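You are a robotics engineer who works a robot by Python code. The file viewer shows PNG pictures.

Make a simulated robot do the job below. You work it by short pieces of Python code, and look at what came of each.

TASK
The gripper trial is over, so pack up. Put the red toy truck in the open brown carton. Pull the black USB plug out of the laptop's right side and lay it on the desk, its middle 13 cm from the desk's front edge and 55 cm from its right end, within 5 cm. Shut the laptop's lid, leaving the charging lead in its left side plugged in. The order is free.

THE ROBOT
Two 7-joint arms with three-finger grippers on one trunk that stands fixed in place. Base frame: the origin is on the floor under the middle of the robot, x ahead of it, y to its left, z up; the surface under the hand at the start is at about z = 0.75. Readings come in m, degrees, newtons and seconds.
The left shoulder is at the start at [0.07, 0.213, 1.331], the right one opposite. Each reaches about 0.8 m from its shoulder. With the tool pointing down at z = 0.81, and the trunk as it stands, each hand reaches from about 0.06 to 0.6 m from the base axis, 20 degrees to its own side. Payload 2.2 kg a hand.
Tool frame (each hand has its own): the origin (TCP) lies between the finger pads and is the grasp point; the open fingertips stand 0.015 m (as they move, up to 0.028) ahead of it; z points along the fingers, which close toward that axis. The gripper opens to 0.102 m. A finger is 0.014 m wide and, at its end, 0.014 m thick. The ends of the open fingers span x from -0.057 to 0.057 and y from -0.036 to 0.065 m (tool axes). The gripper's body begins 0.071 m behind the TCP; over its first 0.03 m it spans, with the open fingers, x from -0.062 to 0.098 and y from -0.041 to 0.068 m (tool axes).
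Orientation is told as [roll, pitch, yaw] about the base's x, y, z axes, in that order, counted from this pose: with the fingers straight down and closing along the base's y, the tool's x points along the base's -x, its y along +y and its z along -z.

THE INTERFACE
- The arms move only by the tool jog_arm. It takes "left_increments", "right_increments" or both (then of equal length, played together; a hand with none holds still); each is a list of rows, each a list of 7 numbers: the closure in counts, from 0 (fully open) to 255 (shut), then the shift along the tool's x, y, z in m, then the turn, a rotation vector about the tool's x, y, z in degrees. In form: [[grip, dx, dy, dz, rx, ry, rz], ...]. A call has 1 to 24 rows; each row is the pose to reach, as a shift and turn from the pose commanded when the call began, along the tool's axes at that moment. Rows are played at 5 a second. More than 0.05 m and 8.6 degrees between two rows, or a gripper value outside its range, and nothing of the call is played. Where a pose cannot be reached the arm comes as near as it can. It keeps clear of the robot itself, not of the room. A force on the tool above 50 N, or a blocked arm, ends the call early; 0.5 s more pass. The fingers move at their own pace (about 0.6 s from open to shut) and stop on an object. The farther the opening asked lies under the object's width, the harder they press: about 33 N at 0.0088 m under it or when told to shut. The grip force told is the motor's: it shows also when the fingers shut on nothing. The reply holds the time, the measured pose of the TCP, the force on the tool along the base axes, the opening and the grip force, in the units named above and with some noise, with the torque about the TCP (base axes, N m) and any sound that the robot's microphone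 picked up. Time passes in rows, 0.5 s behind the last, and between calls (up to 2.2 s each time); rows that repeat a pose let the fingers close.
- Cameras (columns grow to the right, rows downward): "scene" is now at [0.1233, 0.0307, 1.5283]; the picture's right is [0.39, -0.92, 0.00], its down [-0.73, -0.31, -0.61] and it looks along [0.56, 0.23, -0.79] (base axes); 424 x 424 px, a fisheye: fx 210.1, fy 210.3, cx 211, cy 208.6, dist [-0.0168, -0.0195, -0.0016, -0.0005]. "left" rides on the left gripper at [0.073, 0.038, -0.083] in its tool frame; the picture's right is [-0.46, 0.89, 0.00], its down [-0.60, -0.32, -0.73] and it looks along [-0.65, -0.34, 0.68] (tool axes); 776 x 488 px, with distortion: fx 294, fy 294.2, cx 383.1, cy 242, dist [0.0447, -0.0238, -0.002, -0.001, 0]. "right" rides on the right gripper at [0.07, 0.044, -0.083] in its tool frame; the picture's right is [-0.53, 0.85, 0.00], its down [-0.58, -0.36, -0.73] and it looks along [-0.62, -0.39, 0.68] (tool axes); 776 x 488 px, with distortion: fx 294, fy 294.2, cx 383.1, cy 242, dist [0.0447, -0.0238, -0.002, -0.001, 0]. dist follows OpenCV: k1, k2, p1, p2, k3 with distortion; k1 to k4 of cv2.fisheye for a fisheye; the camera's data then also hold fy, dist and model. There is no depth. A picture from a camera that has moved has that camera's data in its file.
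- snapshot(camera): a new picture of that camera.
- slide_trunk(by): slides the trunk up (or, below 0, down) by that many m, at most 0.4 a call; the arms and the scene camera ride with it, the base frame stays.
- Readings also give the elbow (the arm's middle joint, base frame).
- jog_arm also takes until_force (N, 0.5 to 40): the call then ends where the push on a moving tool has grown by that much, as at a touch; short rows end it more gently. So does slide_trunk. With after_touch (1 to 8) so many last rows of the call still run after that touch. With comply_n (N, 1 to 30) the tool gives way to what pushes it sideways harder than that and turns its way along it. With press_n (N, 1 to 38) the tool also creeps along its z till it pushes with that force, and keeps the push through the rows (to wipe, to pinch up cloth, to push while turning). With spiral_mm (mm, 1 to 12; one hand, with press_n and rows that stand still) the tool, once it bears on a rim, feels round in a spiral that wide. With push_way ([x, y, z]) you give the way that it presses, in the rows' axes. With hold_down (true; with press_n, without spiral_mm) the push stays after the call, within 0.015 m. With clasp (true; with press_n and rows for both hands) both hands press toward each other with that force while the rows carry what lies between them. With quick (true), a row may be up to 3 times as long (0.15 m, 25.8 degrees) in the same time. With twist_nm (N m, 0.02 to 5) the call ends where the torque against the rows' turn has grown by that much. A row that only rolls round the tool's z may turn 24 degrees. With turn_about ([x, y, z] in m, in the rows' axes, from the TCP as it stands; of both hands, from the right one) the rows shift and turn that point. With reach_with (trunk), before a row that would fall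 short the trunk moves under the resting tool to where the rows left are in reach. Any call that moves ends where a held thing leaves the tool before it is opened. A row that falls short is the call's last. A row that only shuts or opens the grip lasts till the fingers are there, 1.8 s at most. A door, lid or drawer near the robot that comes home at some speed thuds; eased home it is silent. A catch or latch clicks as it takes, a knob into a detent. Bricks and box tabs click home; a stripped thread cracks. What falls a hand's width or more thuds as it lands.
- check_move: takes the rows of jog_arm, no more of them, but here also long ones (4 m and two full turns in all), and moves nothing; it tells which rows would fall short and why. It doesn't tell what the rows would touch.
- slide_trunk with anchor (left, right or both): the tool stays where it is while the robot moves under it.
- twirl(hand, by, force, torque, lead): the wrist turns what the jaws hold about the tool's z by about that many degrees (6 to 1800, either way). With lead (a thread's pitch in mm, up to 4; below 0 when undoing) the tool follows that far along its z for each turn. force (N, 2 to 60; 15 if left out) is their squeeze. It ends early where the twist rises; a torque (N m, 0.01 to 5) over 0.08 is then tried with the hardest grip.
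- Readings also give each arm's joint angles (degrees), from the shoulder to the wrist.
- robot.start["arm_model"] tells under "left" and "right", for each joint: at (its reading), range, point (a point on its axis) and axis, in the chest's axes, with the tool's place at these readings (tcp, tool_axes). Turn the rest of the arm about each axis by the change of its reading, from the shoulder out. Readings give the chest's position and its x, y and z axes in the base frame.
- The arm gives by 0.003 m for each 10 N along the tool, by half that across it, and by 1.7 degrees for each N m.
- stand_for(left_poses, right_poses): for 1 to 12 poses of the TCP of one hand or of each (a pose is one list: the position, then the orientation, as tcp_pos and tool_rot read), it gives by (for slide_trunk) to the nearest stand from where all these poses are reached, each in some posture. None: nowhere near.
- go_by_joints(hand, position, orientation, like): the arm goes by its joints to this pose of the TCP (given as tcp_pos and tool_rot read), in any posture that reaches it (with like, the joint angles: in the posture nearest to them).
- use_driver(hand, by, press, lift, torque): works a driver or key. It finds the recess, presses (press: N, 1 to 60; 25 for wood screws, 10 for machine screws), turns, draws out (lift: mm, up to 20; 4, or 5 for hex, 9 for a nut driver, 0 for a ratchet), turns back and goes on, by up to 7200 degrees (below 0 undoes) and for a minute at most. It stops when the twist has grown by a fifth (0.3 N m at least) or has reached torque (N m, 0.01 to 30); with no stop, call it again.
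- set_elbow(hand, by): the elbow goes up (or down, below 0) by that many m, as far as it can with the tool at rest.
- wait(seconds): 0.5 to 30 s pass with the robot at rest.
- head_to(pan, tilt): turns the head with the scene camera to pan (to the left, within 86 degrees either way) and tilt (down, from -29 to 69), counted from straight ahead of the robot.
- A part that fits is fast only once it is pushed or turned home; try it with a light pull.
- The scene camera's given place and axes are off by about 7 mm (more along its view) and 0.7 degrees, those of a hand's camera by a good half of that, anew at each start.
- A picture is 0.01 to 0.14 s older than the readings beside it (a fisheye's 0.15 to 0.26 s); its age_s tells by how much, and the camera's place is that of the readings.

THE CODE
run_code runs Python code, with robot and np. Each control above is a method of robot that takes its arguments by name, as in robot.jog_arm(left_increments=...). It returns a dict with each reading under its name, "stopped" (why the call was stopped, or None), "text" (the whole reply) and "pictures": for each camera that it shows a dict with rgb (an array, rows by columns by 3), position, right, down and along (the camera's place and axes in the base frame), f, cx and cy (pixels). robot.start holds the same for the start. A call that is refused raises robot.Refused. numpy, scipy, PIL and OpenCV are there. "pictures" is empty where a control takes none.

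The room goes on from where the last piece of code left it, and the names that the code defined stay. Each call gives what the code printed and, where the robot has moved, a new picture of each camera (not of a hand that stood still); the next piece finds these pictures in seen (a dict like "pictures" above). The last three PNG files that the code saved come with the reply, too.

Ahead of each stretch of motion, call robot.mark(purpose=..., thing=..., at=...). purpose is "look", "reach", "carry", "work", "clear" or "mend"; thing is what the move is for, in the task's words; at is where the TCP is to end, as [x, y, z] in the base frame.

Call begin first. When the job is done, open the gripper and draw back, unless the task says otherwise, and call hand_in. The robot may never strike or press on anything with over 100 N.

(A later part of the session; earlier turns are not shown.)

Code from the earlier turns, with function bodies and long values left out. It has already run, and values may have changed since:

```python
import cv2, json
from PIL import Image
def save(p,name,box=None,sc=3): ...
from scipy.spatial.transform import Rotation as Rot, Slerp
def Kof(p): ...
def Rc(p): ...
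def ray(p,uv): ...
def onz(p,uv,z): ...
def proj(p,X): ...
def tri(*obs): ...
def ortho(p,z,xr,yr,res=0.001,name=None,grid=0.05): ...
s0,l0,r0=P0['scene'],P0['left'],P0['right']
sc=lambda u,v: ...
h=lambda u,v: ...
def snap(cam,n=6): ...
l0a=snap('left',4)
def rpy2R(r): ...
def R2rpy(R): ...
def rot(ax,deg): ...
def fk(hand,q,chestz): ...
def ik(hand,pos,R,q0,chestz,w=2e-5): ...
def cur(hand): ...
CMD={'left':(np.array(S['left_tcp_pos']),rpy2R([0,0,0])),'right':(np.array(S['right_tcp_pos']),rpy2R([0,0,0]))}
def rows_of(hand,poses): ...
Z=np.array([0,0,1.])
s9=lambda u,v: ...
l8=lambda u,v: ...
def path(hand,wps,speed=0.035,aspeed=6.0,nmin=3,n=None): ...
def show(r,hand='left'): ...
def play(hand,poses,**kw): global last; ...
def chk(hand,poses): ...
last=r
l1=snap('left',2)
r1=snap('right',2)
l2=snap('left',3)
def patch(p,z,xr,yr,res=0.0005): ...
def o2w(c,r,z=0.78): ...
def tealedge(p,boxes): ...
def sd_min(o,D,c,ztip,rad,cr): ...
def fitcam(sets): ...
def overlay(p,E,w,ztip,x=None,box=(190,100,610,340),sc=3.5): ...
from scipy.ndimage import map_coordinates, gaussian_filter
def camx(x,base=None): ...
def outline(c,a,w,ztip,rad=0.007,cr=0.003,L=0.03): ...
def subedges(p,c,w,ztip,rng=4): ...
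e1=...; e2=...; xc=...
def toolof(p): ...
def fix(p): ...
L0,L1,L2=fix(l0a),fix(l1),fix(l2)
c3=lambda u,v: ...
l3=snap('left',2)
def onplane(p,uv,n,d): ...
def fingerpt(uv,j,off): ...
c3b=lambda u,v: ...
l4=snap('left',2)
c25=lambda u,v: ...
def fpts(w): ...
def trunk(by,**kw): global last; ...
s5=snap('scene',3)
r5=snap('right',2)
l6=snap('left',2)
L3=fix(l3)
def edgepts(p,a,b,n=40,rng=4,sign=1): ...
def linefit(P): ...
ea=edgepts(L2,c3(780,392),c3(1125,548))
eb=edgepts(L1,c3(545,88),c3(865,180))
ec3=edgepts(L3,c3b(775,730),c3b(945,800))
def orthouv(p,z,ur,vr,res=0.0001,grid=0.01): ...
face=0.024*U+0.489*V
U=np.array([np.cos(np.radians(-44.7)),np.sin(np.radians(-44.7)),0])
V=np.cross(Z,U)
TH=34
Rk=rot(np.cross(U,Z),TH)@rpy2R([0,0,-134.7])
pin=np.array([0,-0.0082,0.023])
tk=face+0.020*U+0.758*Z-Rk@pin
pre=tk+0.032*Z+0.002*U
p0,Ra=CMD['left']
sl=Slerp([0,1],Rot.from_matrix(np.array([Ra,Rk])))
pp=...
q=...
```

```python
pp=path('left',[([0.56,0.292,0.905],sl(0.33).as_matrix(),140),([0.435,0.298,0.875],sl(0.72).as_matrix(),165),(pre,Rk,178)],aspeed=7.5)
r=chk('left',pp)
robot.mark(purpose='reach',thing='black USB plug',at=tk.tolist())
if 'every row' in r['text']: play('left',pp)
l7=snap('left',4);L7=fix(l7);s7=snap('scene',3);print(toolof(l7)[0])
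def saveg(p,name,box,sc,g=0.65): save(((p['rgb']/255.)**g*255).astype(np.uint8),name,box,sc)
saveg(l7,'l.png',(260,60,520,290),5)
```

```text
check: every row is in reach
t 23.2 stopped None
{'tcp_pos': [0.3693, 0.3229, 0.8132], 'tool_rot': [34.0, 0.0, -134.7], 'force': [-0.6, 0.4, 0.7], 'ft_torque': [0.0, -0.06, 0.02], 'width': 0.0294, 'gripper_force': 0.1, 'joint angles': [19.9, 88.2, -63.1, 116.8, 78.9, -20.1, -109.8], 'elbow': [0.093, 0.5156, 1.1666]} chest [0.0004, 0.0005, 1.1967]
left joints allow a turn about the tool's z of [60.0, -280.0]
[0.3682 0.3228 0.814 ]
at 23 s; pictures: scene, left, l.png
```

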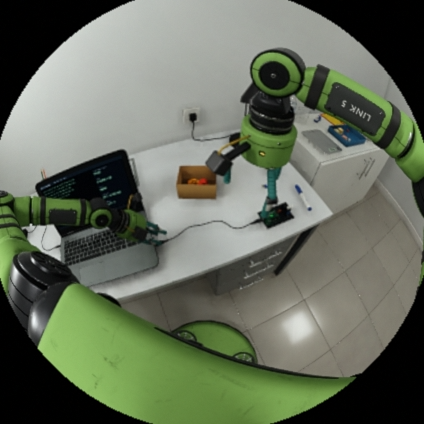

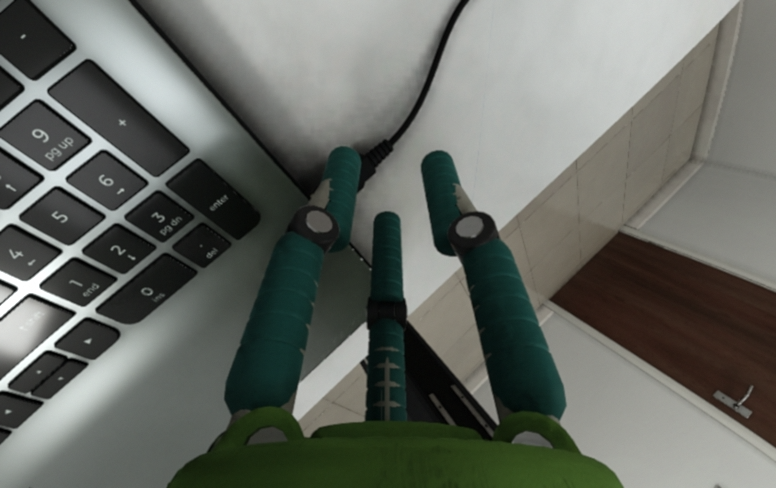

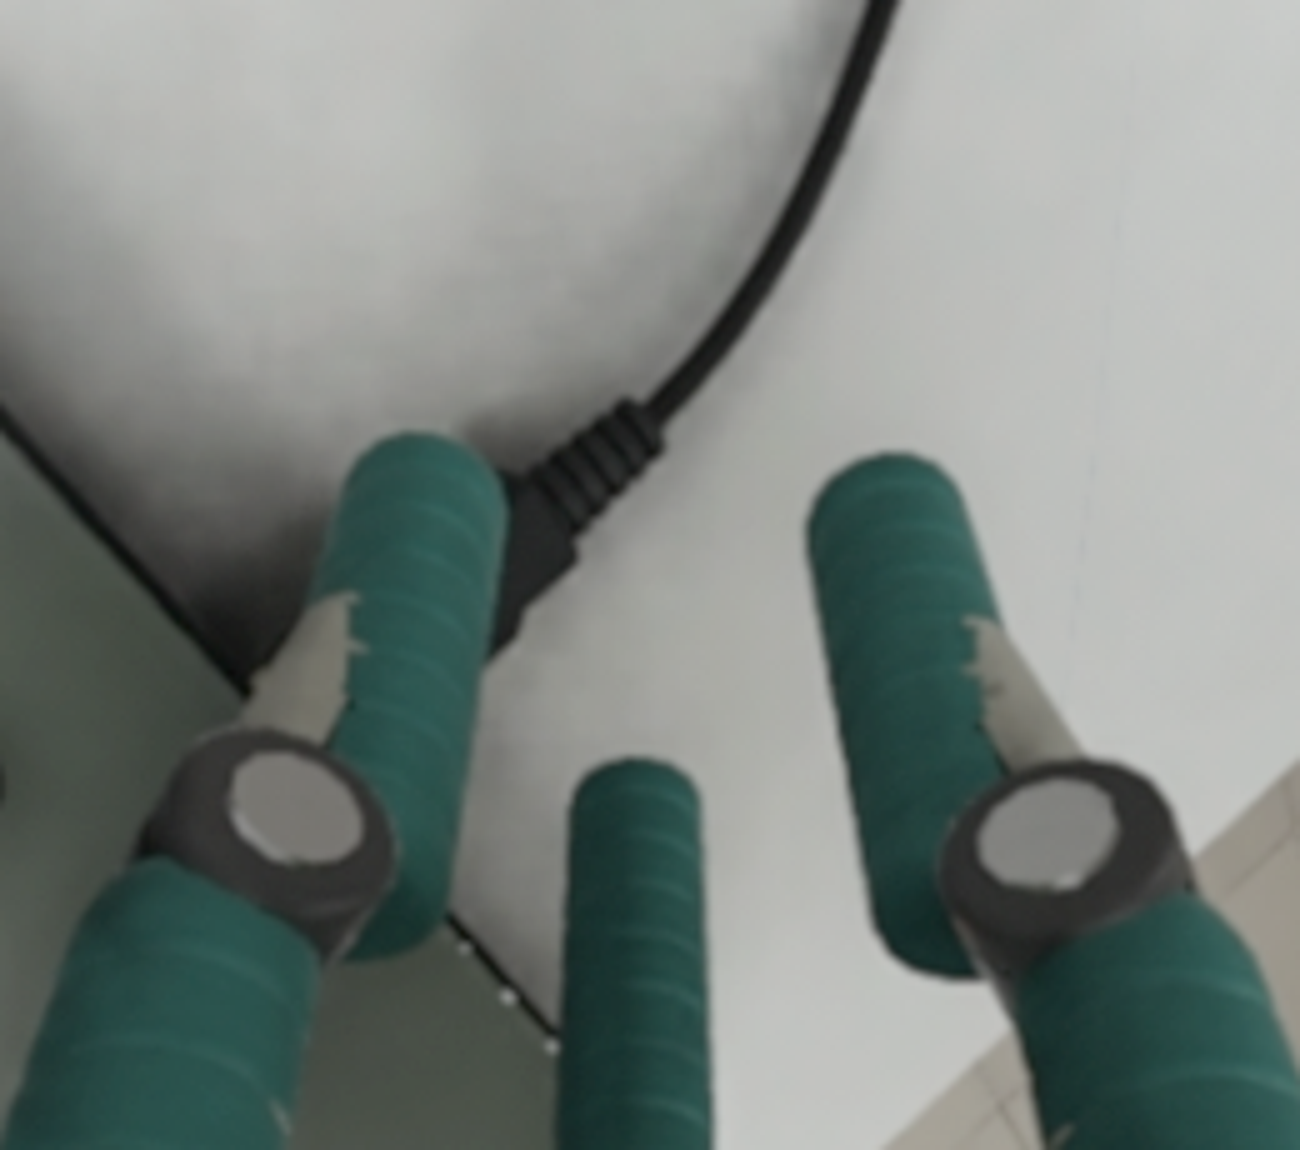

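```python
c5=lambda u,v:((u+.5)/5-.5+260,(v+.5)/5-.5+60)
re2=proj(l2,o2w(378,270))[0];re1=proj(l1,o2w(955,220))[0]
U44=np.array([np.cos(np.radians(-44)),np.sin(np.radians(-44)),0]);V44=np.cross(Z,U44)
re2=proj(L2,0.0765*U44+0.4876*V44+0.759*Z)[0];re1=proj(L1,0.0763*U44+0.4888*V44+0.759*Z)[0];re7=c5(651,417)
uvz=lambda X:np.array([X@U,X@V,X[2]])
for o in (((L2,re2),(L1,re1),(L7,re7)),((L2,re2),(L7,re7)),((L1,re1),(L7,re7))):
    X,e=tri(*o);print('relief end',uvz(X),e)
# register keyboard patches by similarity
def patchuv(p,z,ur,vr,res=0.0003):
    us=np.arange(ur[0],ur[1],res);vs=np.arange(vr[1],vr[0],-res)
    Vv,Uu=np.meshgrid(vs,us,indexing='ij');P=Uu[...,None]*U+Vv[...,None]*V+z*Z
    uv=proj(p,P.reshape(-1,3)).reshape(len(vs),len(us),2).astype(np.float32)
    return cv2.remap(cv2.cvtColor(p['rgb'],cv2.COLOR_RGB2GRAY),uv[...,0],uv[...,1],cv2.INTER_CUBIC)
e7=edgepts(L7,(165,40),(305,194),sign=-1);e7b=edgepts(L7,(160,40),(303,194),rng=4,sign=1)
for z in (0.764,0.767,0.77):
    for p,e in ((L2,ea),(L1,eb),(L3,ec3),(L7,e7),(L7,e7b)):
        c,a,sd=linefit([onz(p,uv,z) for uv in e]);print(z,round(a,2),round(sd,5),'u',round(c@U[:2],4))
print(uvz(L7['position']))
ims=[orthouv(p,0.767,(-0.06,0.08),(0.45,0.56),0.0002) for p in (L1,L2,L3,L7)]
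Image.fromarray(np.vstack([np.hstack(ims[:2]),np.hstack(ims[2:])])).save('o.png')
```

```text
relief end [0.0702 0.4884 0.7602] [0.0006, 0.0014, 0.0014]
relief end [0.0703 0.4877 0.7603] [0.0008, 0.0008]
relief end [0.0689 0.4894 0.7633] [0.0011, 0.0011]
0.764 45.21 0.00011 u 0.0212
0.764 45.59 0.00082 u 0.0214
0.764 45.36 9e-05 u 0.0244
0.764 45.12 9e-05 u 0.0196
0.764 45.26 6e-05 u 0.0179
0.767 45.21 0.00011 u 0.019
0.767 45.59 0.00081 u 0.02
0.767 45.36 8e-05 u 0.0213
0.767 45.12 9e-05 u 0.0195
0.767 45.26 6e-05 u 0.0179
0.77 45.21 0.0001 u 0.0168
0.77 45.59 0.0008 u 0.0185
0.77 45.36 8e-05 u 0.0182
0.77 45.12 8e-05 u 0.0195
0.77 45.26 6e-05 u 0.0179
[0.0176 0.5603 0.9031]
at 23 s; pictures: o.png
```

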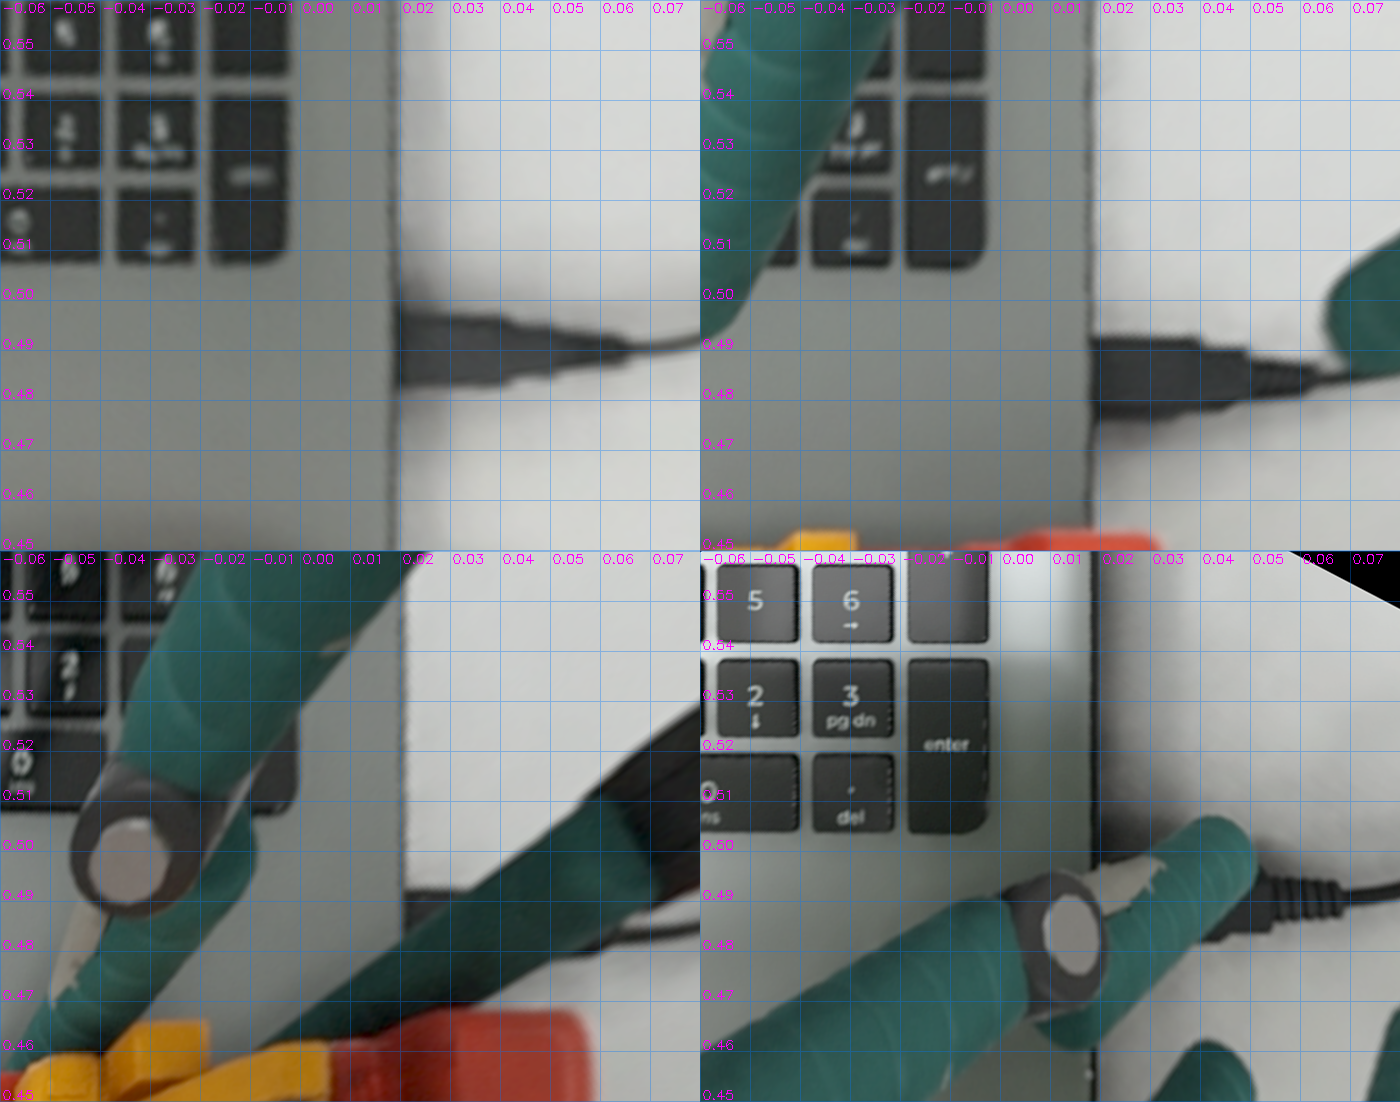

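```python
e7f=subedges(l7,camx(xc),0.0294+2*xc[8],0.0283,3);e6f=subedges(l6,camx(xc),0.0531+2*xc[8],0.027,3)
xc2=fitcam([(e1,0.0999),(e2,0.076),(e7f,0.0294),(e6f,0.0531)])
xc=xc2;L0,L1,L2,L3,L7=map(fix,(l0a,l1,l2,l3,l7))
def norm(a):
    a=np.log(a.astype(np.float32)+15);a=cv2.GaussianBlur(a,(0,0),2.5)-cv2.GaussianBlur(a,(0,0),15);return (a/np.sqrt(cv2.GaussianBlur(a*a,(0,0),25)+1e-4)).astype(np.float32)
ur,vr=(-0.075,0.005),(0.50,0.60)
A=norm(patchuv(L7,0.768,ur,vr))
for nm,p in (('L0',L0),('L1',L1)):
    B=norm(patchuv(p,0.768,ur,vr));W=np.array([[1,0,0],[0,1,-10]],np.float32)
    cc,W=cv2.findTransformECC(A,B,W,cv2.MOTION_AFFINE,(3,200,1e-6),None,5);print(nm,cc,W)
print([uvz(p['position']) for p in (L0,L1,L2,L3,L7)])
for z in (0.756,0.758,0.76,0.762): print(z,[uvz(onz(p,uv,z)) for p,uv in ((L1,re1),(L2,re2),(L7,re7))])
ims=[orthouv(p,0.768,(-0.12,0.03),(0.495,0.625),0.00025) for p in (L1,L2,L3,L7)]
Image.fromarray(np.vstack([np.hstack(ims[:2]),np.hstack(ims[2:])])).save('o.png')
```

```text
[-0.8237 -2.9484 -0.3743  7.2041 -0.1979 -2.7429  6.8478  3.4719  1.0038 15.8106 23.5857 28.7042 27.6403] 0.5669292981528733
Traceback (most recent call last):
  File "code23", line 11, in <module>
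    cc,W=cv2.findTransformECC(A,B,W,cv2.MOTION_AFFINE,(3,200,1e-6),None,5);print(nm,cc,W)
         ~~~~~~~~~~~~~~~~~~~~^^^^^^^^^^^^^^^^^^^^^^^^^^^^^^^^^^^^^^^^^^^^^
cv2.error: OpenCV(4.12.0) /io/opencv/modules/video/src/ecc.cpp:589: error: (-7:Iterations do not converge) The algorithm stopped before its convergence. The correlation is going to be minimized. Images may be uncorrelated or non-overlapped in function 'findTransformECC'
at 23 s; pictures: none, as the robot has not moved
```

```python
print([uvz(p['position']) for p in (L0,L1,L2,L3,L7)])
for z in (0.756,0.758,0.76,0.762): print(z,[uvz(onz(p,uv,z)) for p,uv in ((L1,re1),(L2,re2),(L7,re7))])
ims=[orthouv(p,0.768,(-0.12,0.03),(0.495,0.625),0.0002) for p in (L1,L2,L3,L7)]
Image.fromarray(np.vstack([np.hstack(ims[:2]),np.hstack(ims[2:])])).save('o.png')
```

```text
[array([-0.1513,  0.503 ,  1.2584]), array([-0.15  ,  0.5042,  1.1184]), array([-0.1145,  0.3853,  0.9515]), array([-0.0984,  0.3916,  0.8843]), array([0.0175, 0.5604, 0.9031])]
0.756 [array([0.0718, 0.4893, 0.756 ]), array([0.0731, 0.4898, 0.756 ]), array([0.0727, 0.4852, 0.756 ])]
0.758 [array([0.0706, 0.4894, 0.758 ]), array([0.0712, 0.4887, 0.758 ]), array([0.0719, 0.4862, 0.758 ])]
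0.76 [array([0.0694, 0.4894, 0.76  ]), array([0.0692, 0.4877, 0.76  ]), array([0.0712, 0.4872, 0.76  ])]
0.762 [array([0.0681, 0.4895, 0.762 ]), array([0.0673, 0.4866, 0.762 ]), array([0.0704, 0.4882, 0.762 ])]
at 23 s; pictures: o.png
```

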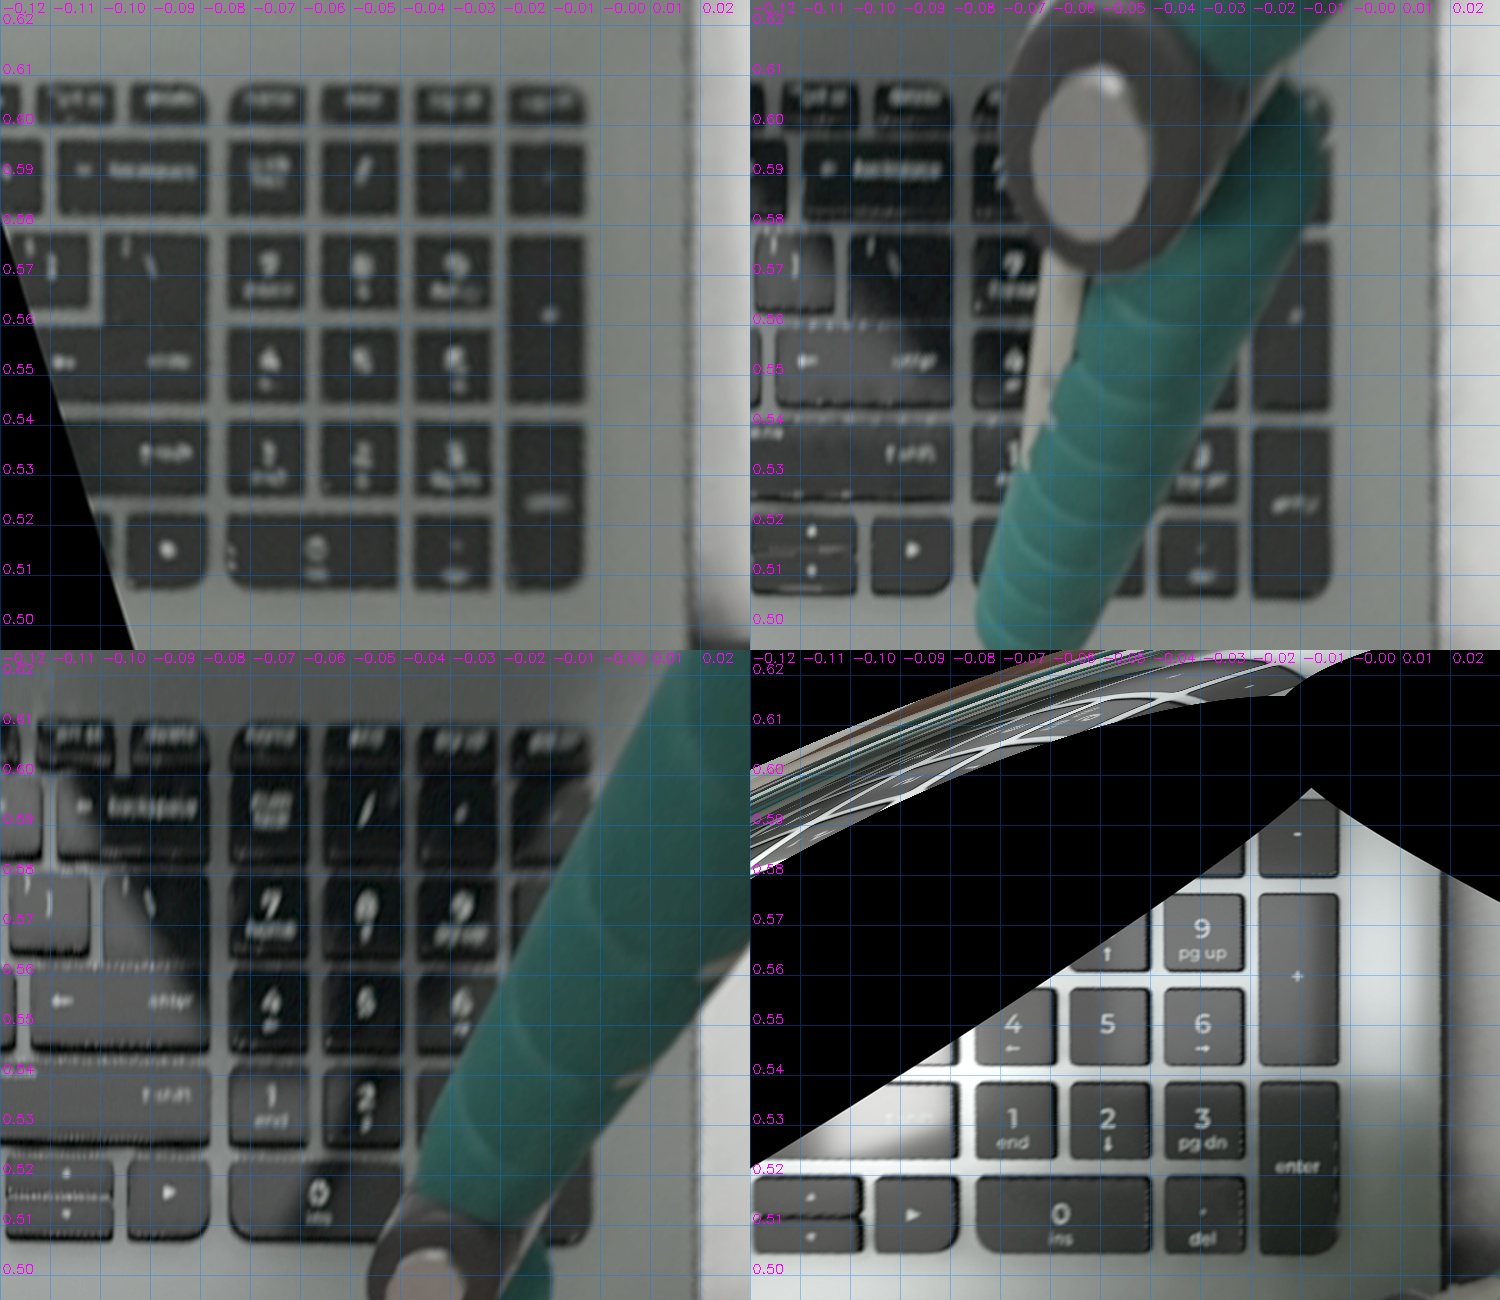

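```python
t7,R7=toolof(l7)
tk=0.0388*U+0.487*V+0.7593*Z-Rk@pin;dl=tk-t7;print(uvz(dl))
p0=CMD['left'][0]
pp=[(p0+dl*[min(1,2*f),min(1,2*f),f],Rk,187) for f in (0.2,0.45,0.7,0.85,0.94,1.0)]
play('left',pp,until_force=3)
l8=snap('left',4);L8=fix(l8);print(uvz(toolof(l8)[0]),uvz(tk))
saveg(l8,'l.png',(260,60,520,290),5)
```

```text
[-0.002  -0.0014 -0.031 ]
t 25.1 stopped None
{'tcp_pos': [0.3659, 0.3216, 0.7839], 'tool_rot': [34.0, 0.0, -134.7], 'force': [0.1, 0.3, 0.2], 'ft_torque': [0.01, 0.03, -0.01], 'width': 0.0252, 'gripper_force': 0.0, 'joint angles': [18.1, 84.1, -64.5, 112.4, 76.9, -17.9, -110.9], 'elbow': [0.0977, 0.5117, 1.1462]} chest [0.0003, 0.0004, 1.1967]
left joints allow a turn about the tool's z of [60.0, -280.0]
[0.0322 0.4861 0.7831] [0.0327 0.487  0.783 ]
at 25 s; pictures: scene, left, l.png
```

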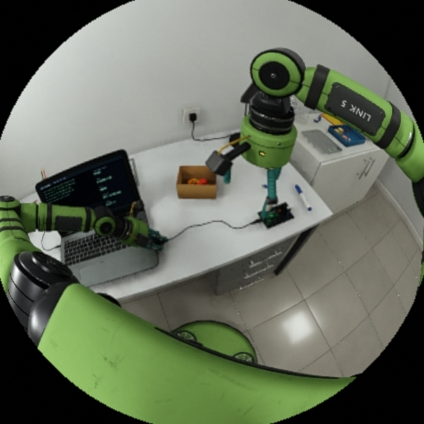

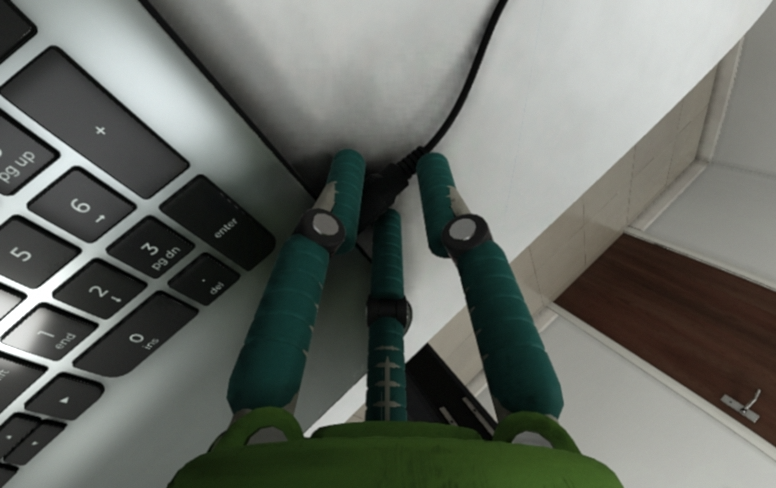

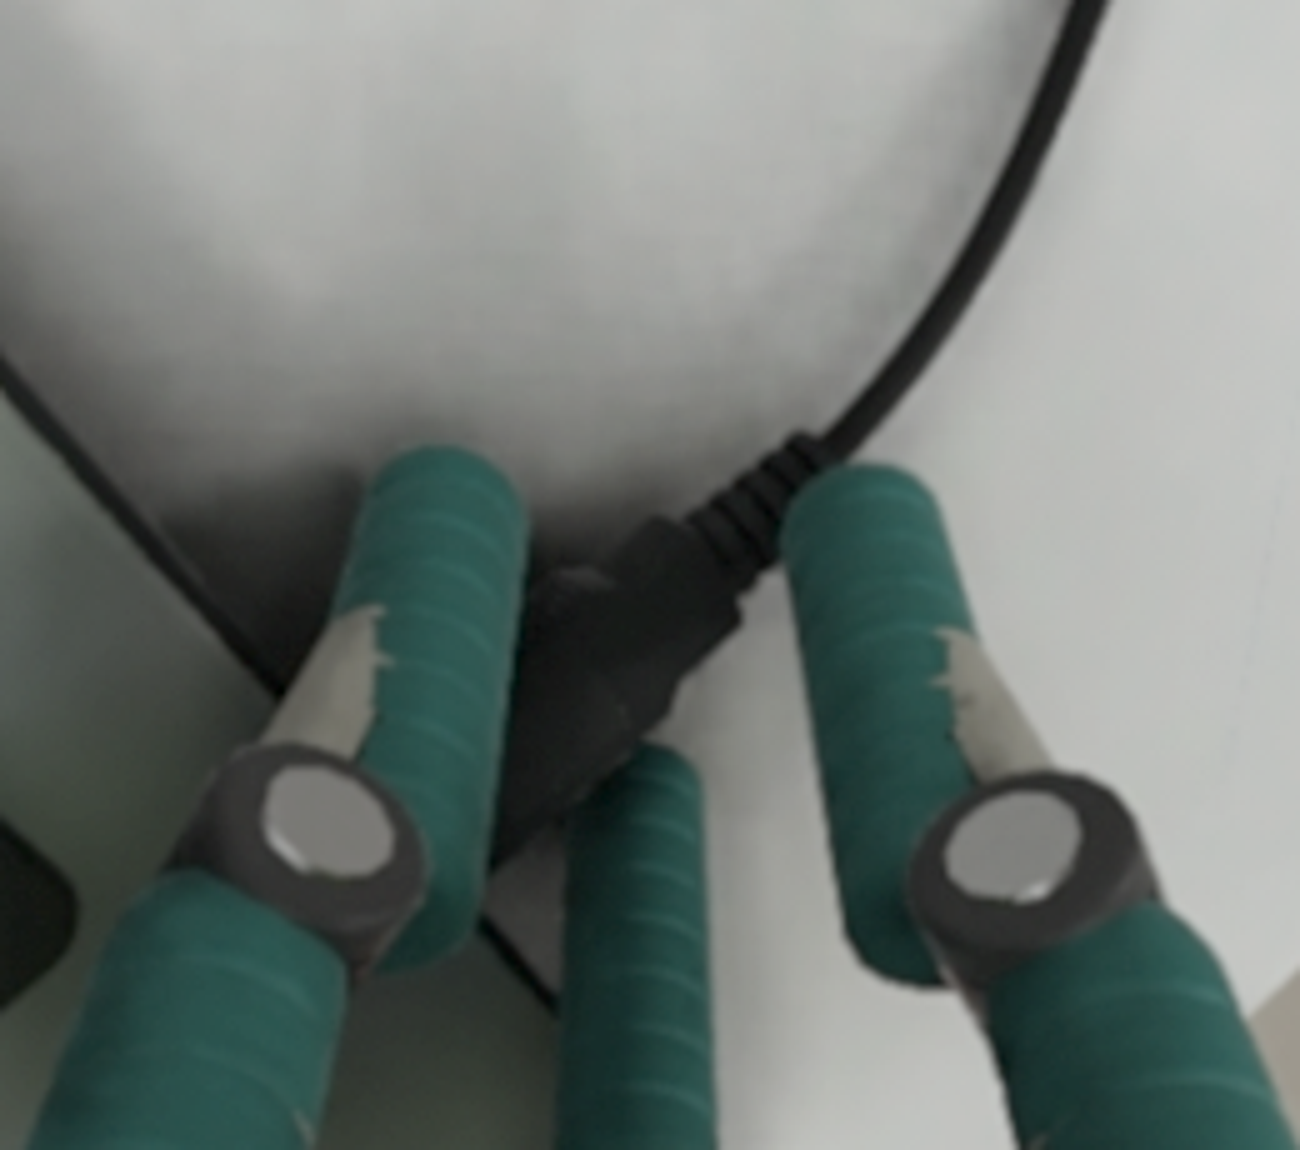

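```python
for nm,a,b in (('relief near end',(631,399),(803,433)),('step2 far',(579,561),(742,622)),('step1 far',(516,635),(668,715))):
    X,e=tri((L7,c5(*a)),(L8,c5(*b)));print(nm,uvz(X),e,[uvz(onz(L8,c5(*b),z)) for z in (0.759,0.763)],uvz(onz(L7,c5(*a),0.763)))
ims=[orthouv(p,0.7697,(-0.06,0.08),(0.45,0.58),0.0002) for p in (L7,L8)]
Image.fromarray(np.hstack(ims)).save('o.png')
Image.fromarray(orthouv(L8,0.7635,(0.01,0.08),(0.465,0.51),0.00006,0.005)).save('l.png')
```

```text
relief near end [0.0701 0.4893 0.7589] [0.0007, 0.0007] [array([0.0696, 0.4889, 0.759 ]), array([0.0676, 0.4914, 0.763 ])] [0.0691 0.4918 0.763 ]
step2 far [0.054  0.4824 0.7651] [0.0006, 0.0006] [array([0.0557, 0.4777, 0.759 ]), array([0.0543, 0.4806, 0.763 ])] [0.055  0.4815 0.763 ]
step1 far [0.0429 0.4825 0.7682] [0.0008, 0.0008] [array([0.0446, 0.4753, 0.759 ]), array([0.0436, 0.4783, 0.763 ])] [0.0446 0.4798 0.763 ]
at 25 s; pictures: o.png, l.png
```

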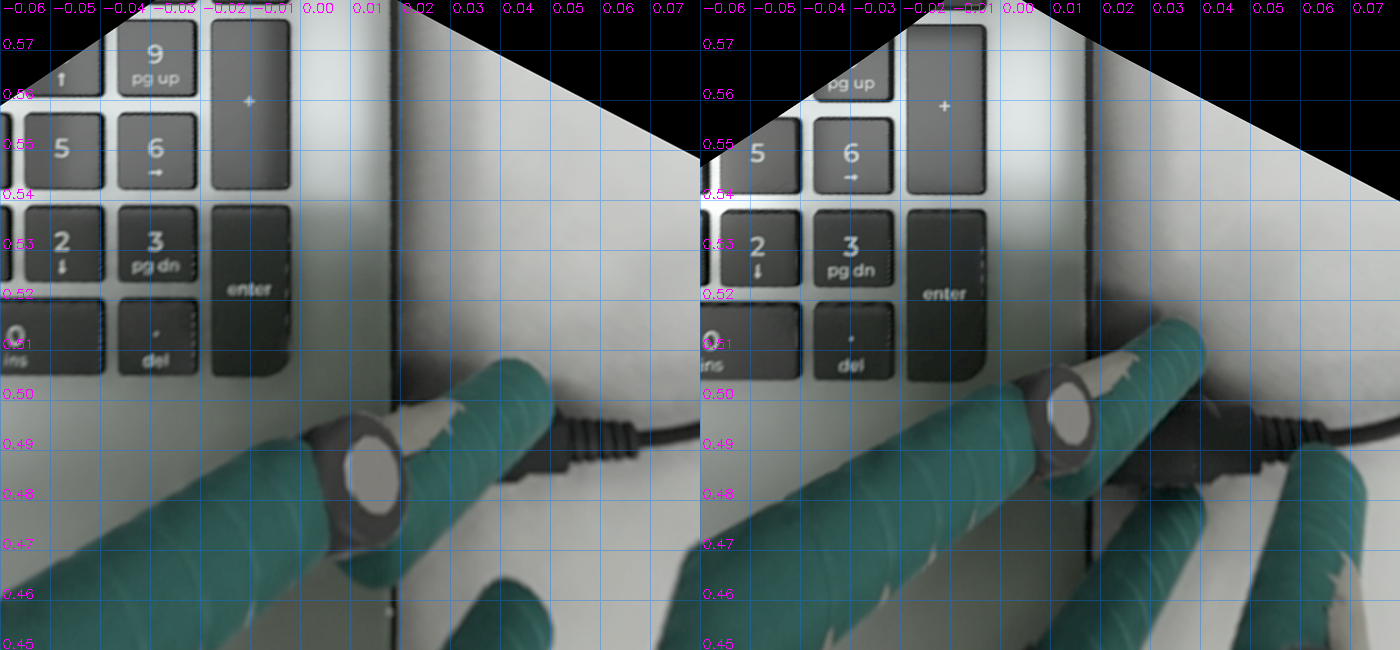

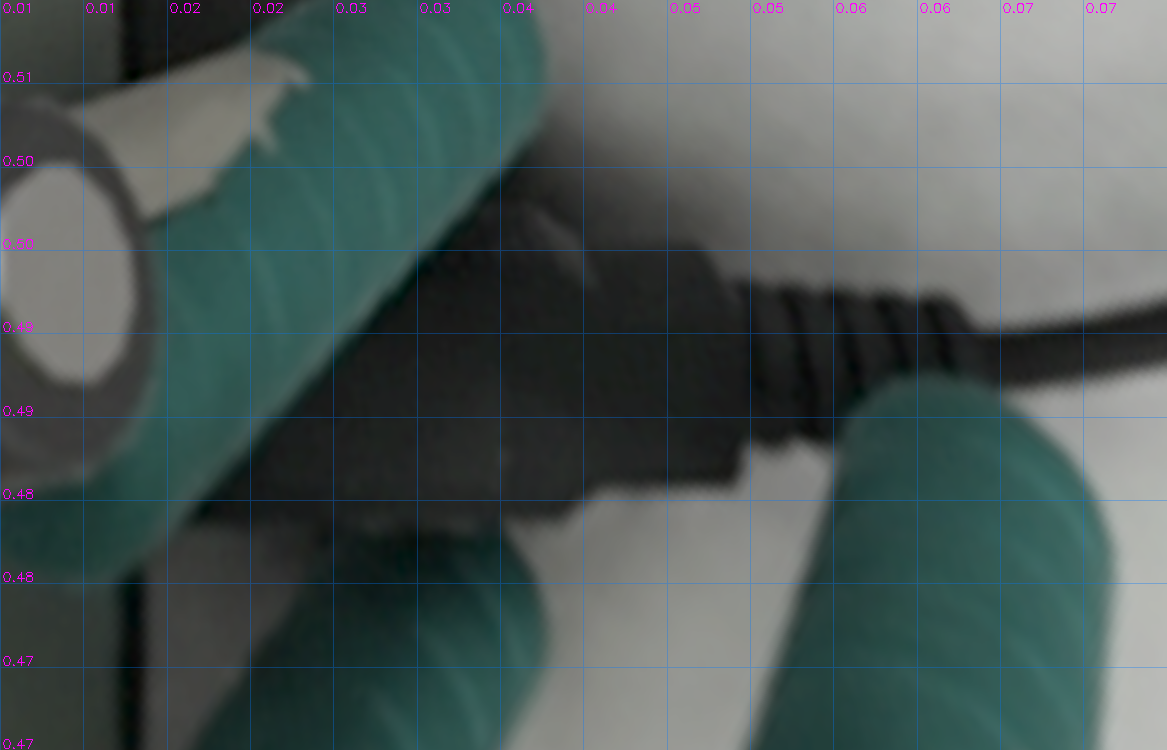

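```python
p0=CMD['left'][0]
play('left',[(p0,Rk,221)])
l9=snap('left',3);L9=fix(l9);print(uvz(toolof(l9)[0]))
saveg(l9,'l.png',(260,60,520,290),5)
```

```text
t 25.8 stopped None
{'tcp_pos': [0.3658, 0.3222, 0.7829], 'tool_rot': [34.0, 0.0, -134.7], 'force': [-0.6, 0.6, 0.0], 'mean force': [-0.1, 0.14, 0.0], 'ft_torque': [-0.04, 0.0, 0.01], 'width': 0.0164, 'gripper_force': 17.4, 'joint angles': [18.1, 84.1, -64.6, 112.3, 77.0, -17.8, -111.0], 'elbow': [0.0977, 0.5117, 1.1462]} chest [0.0003, 0.0006, 1.1967]
left joints allow a turn about the tool's z of [60.0, -280.0]
[0.0318 0.4864 0.7826]
at 26 s; pictures: scene, left, l.png
```

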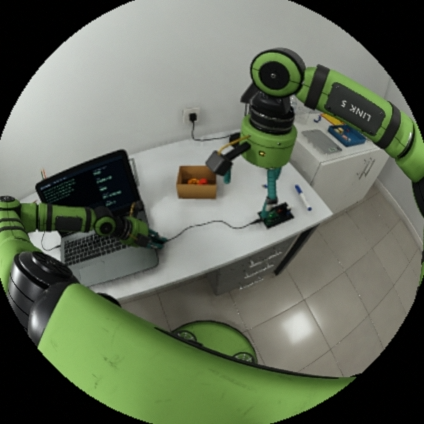

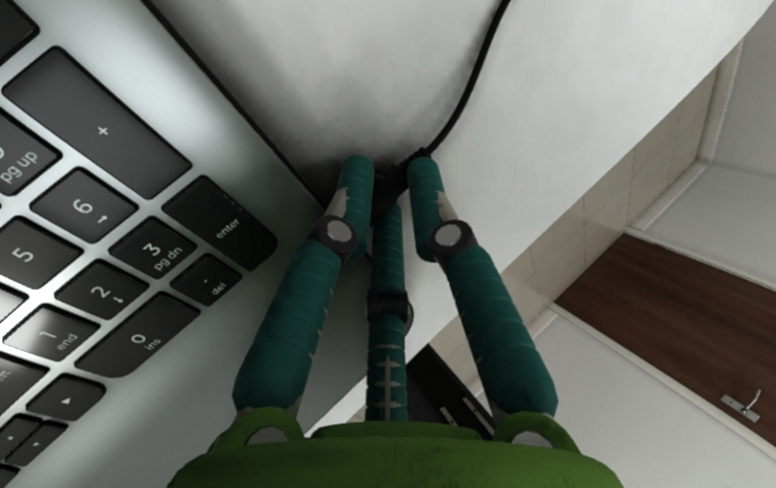

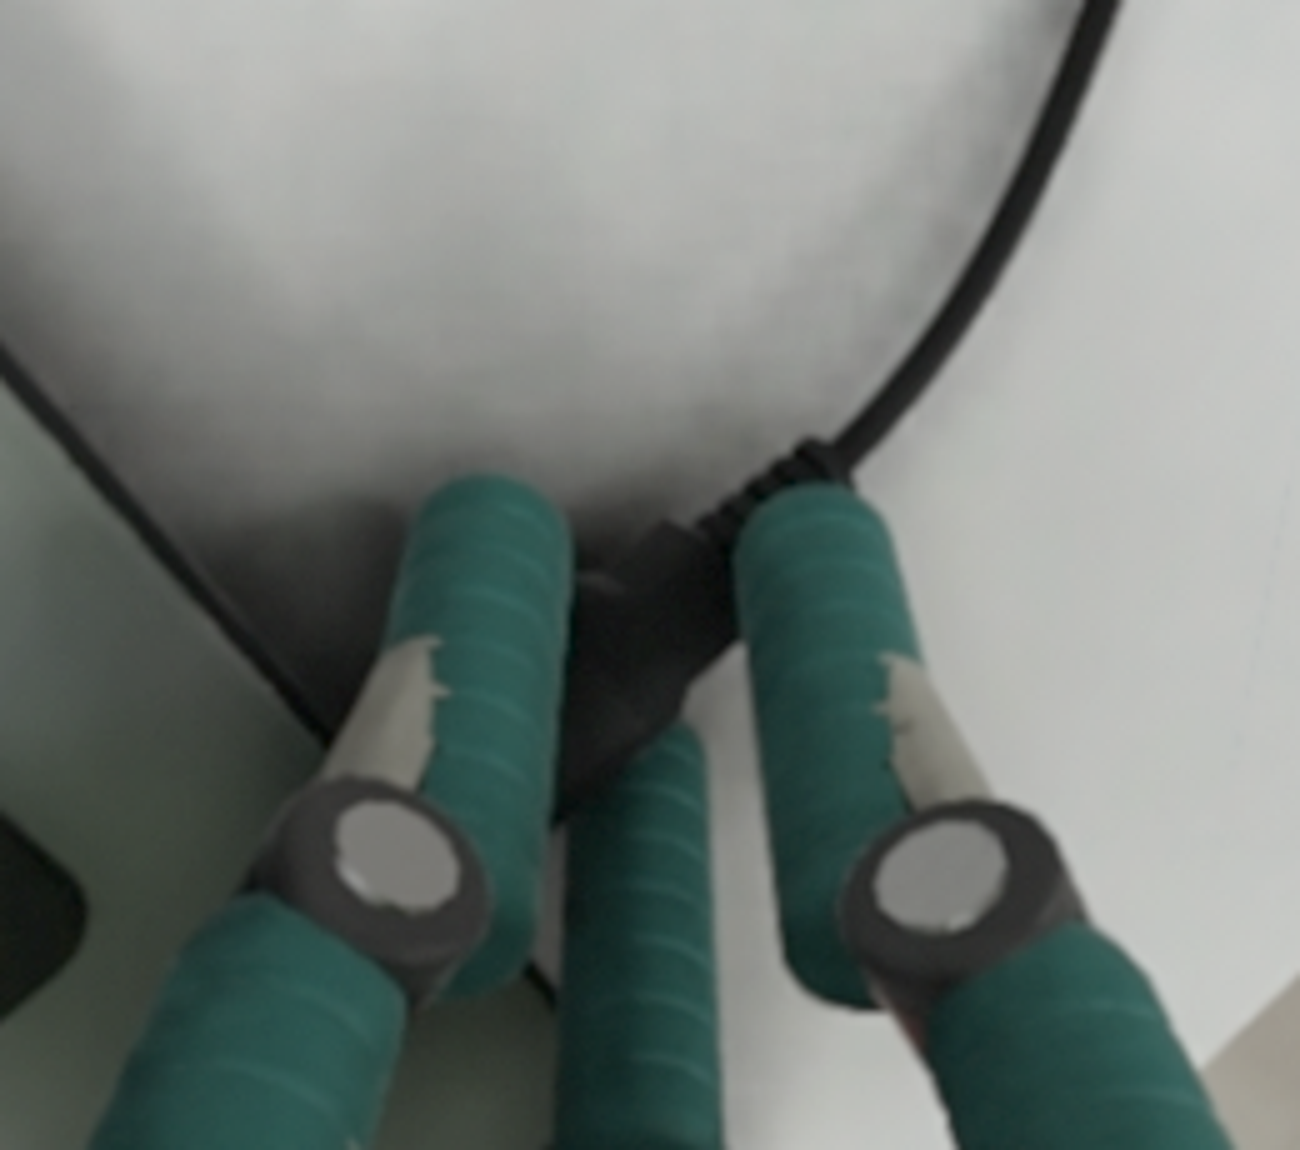

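```python
robot.mark(purpose='work',thing='black USB plug',at=(p0+0.026*U).tolist())
pp=[(p0+s*U,Rk,232) for s in (0.0005,0.003,0.007,0.011,0.016,0.021,0.026)]
play('left',pp,until_force=28)
l10=snap('left',3);L10=fix(l10);print(uvz(toolof(l10)[0]))
saveg(l10,'l.png',(260,60,520,290),5)
ims=[orthouv(p,0.7697,(-0.04,0.11),(0.45,0.58),0.0002) for p in (L9,L10)]
Image.fromarray(np.hstack(ims)).save('o.png')
```

```text
t 27.9 stopped None
{'tcp_pos': [0.385, 0.3053, 0.7839], 'tool_rot': [34.0, 0.0, -134.7], 'force': [0.5, 0.3, 0.2], 'ft_torque': [0.02, 0.02, 0.0], 'width': 0.0159, 'gripper_force': 32.9, 'joint angles': [19.9, 80.0, -62.8, 111.9, 71.1, -22.4, -104.9], 'elbow': [0.1092, 0.5053, 1.1244]} chest [0.0007, 0.0001, 1.1967]
left joints allow a turn about the tool's z of [70.0, -280.0]
heard pop
[0.0594 0.4886 0.783 ]
at 28 s; pictures: scene, left, l.png, o.png
```

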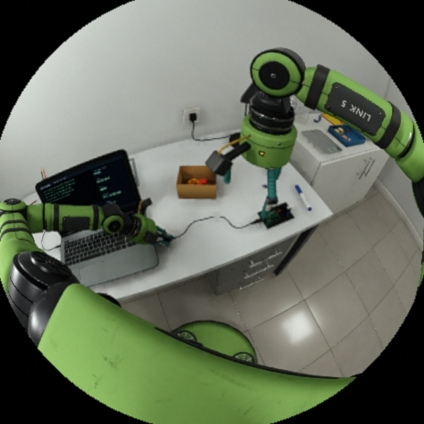

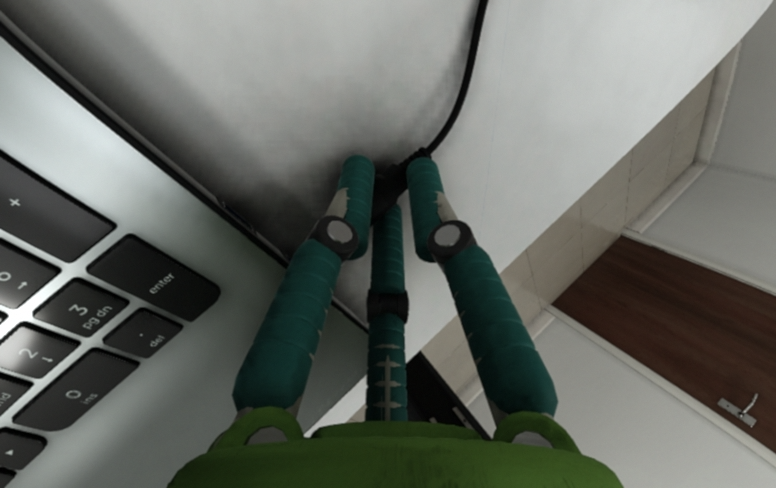

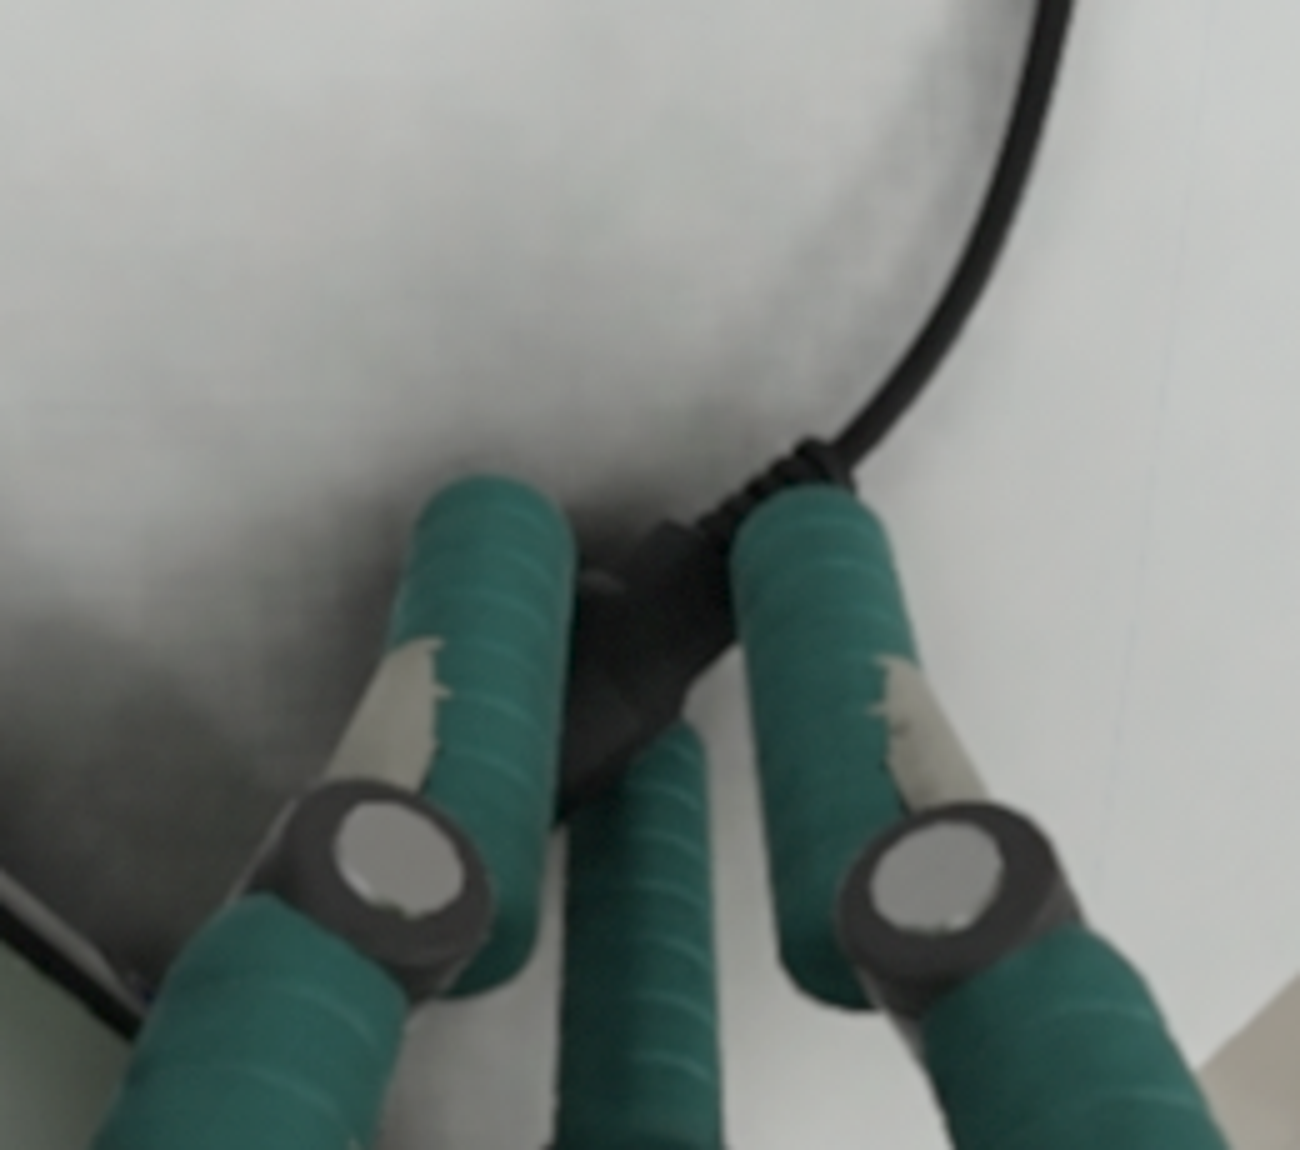

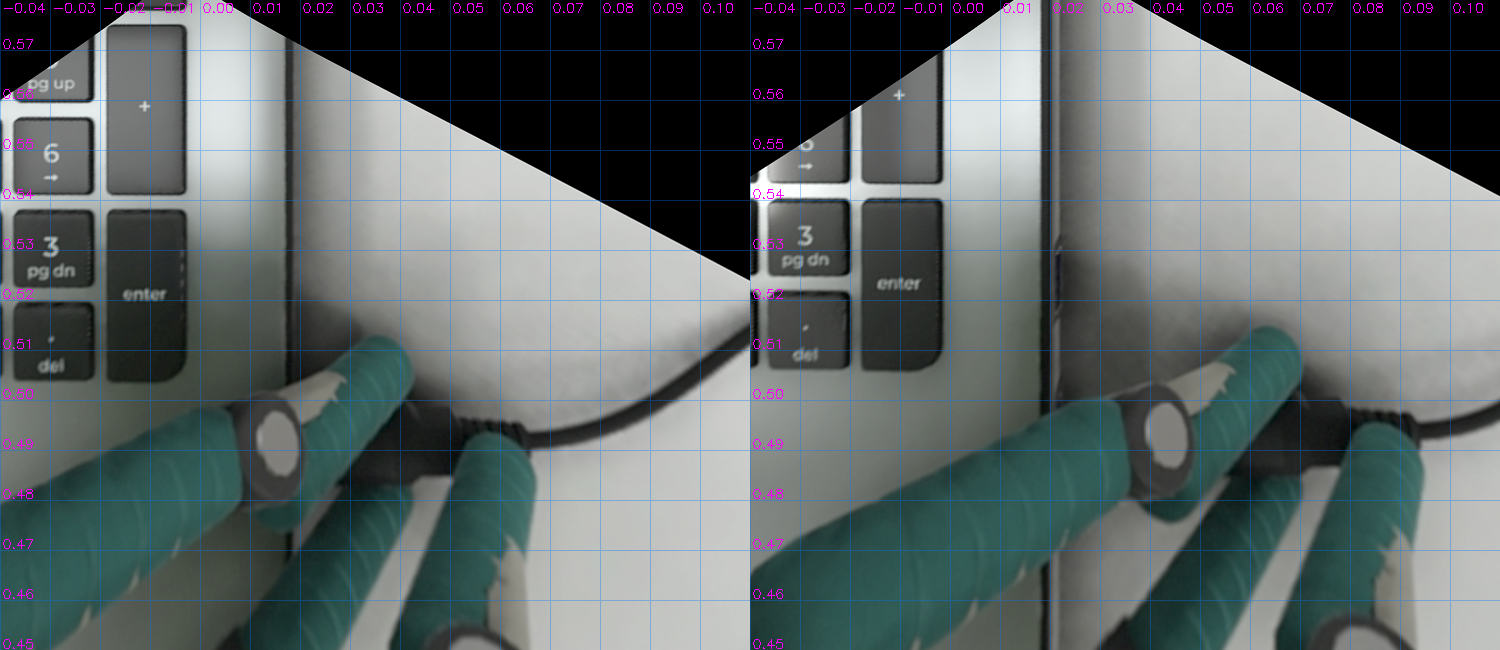

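```python
L4,L6=fix(l4),fix(l6)
print('front edge')
for nm,p,a,b in (('L7',L7,(500,228),(730,8)),('L10',L10,(520,232),(765,10)),('L3',L3,(190,30),(137,380)),('L2',L2,(265,10),(232,160)),('L1',L1,(200,5),(211,120)),('r5',r5,(403,5),(344,290)),('r1',r1,(397,5),(348,255))):
    best=None
    for sg in (1,-1):
        e=edgepts(p,a,b,rng=7,sign=sg);P=[onz(p,uv,0.75) for uv in e];c,an,sd=linefit(P)
        if best is None or sd<best[2]: best=(c,an,sd)
    c,an,sd=best;print(nm,'u %.3f v %.4f'%(c@U[:2],c@V[:2]),round(an,2),round(sd,4))
print('corner')
for nm,p,uv in (('r0',r0,h(701,451)),('r1',r1,(346,265)),('r5',r5,(342,299)),('L4',L4,(121,340)),('L6',L6,(114,346)),('L1',L1,c3(235,735)),('L0',L0,h(507,585)),('s0',s0,sc(1282,522)),('s5',s5,(342,198))): print(nm,uvz(onz(p,uv,0.75)))
s10=snap('scene',3);r10=snap('right',2)
Image.fromarray(orthouv(s10,0.752,(-0.1,0.8),(0.3,0.8),0.0007,0.05)).save('o.png')
save(l6,'l.png',(0,180,260,400),4)
```

```text
front edge
L7 u 0.284 v 0.3479 -44.96 0.0001
L10 u 0.294 v 0.3622 -48.01 0.0056
L3 u 0.106 v 0.3466 -44.72 0.0001
L2 u -0.006 v 0.3468 -44.71 0.0006
L1 u 0.015 v 0.3487 -44.58 0.0001
r5 u 0.393 v 0.3395 -44.24 0.0022
r1 u 0.410 v 0.3394 -44.49 0.0017
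corner
r0 [0.7264 0.3443 0.75  ]
r1 [0.7253 0.3429 0.75  ]
r5 [0.7289 0.3441 0.75  ]
L4 [0.7204 0.3473 0.75  ]
L6 [0.71   0.3494 0.75  ]
L1 [0.7101 0.3504 0.75  ]
L0 [0.7123 0.3465 0.75  ]
s0 [0.7259 0.3375 0.75  ]
s5 [0.7341 0.3415 0.75  ]
at 28 s; pictures: o.png, l.png
```

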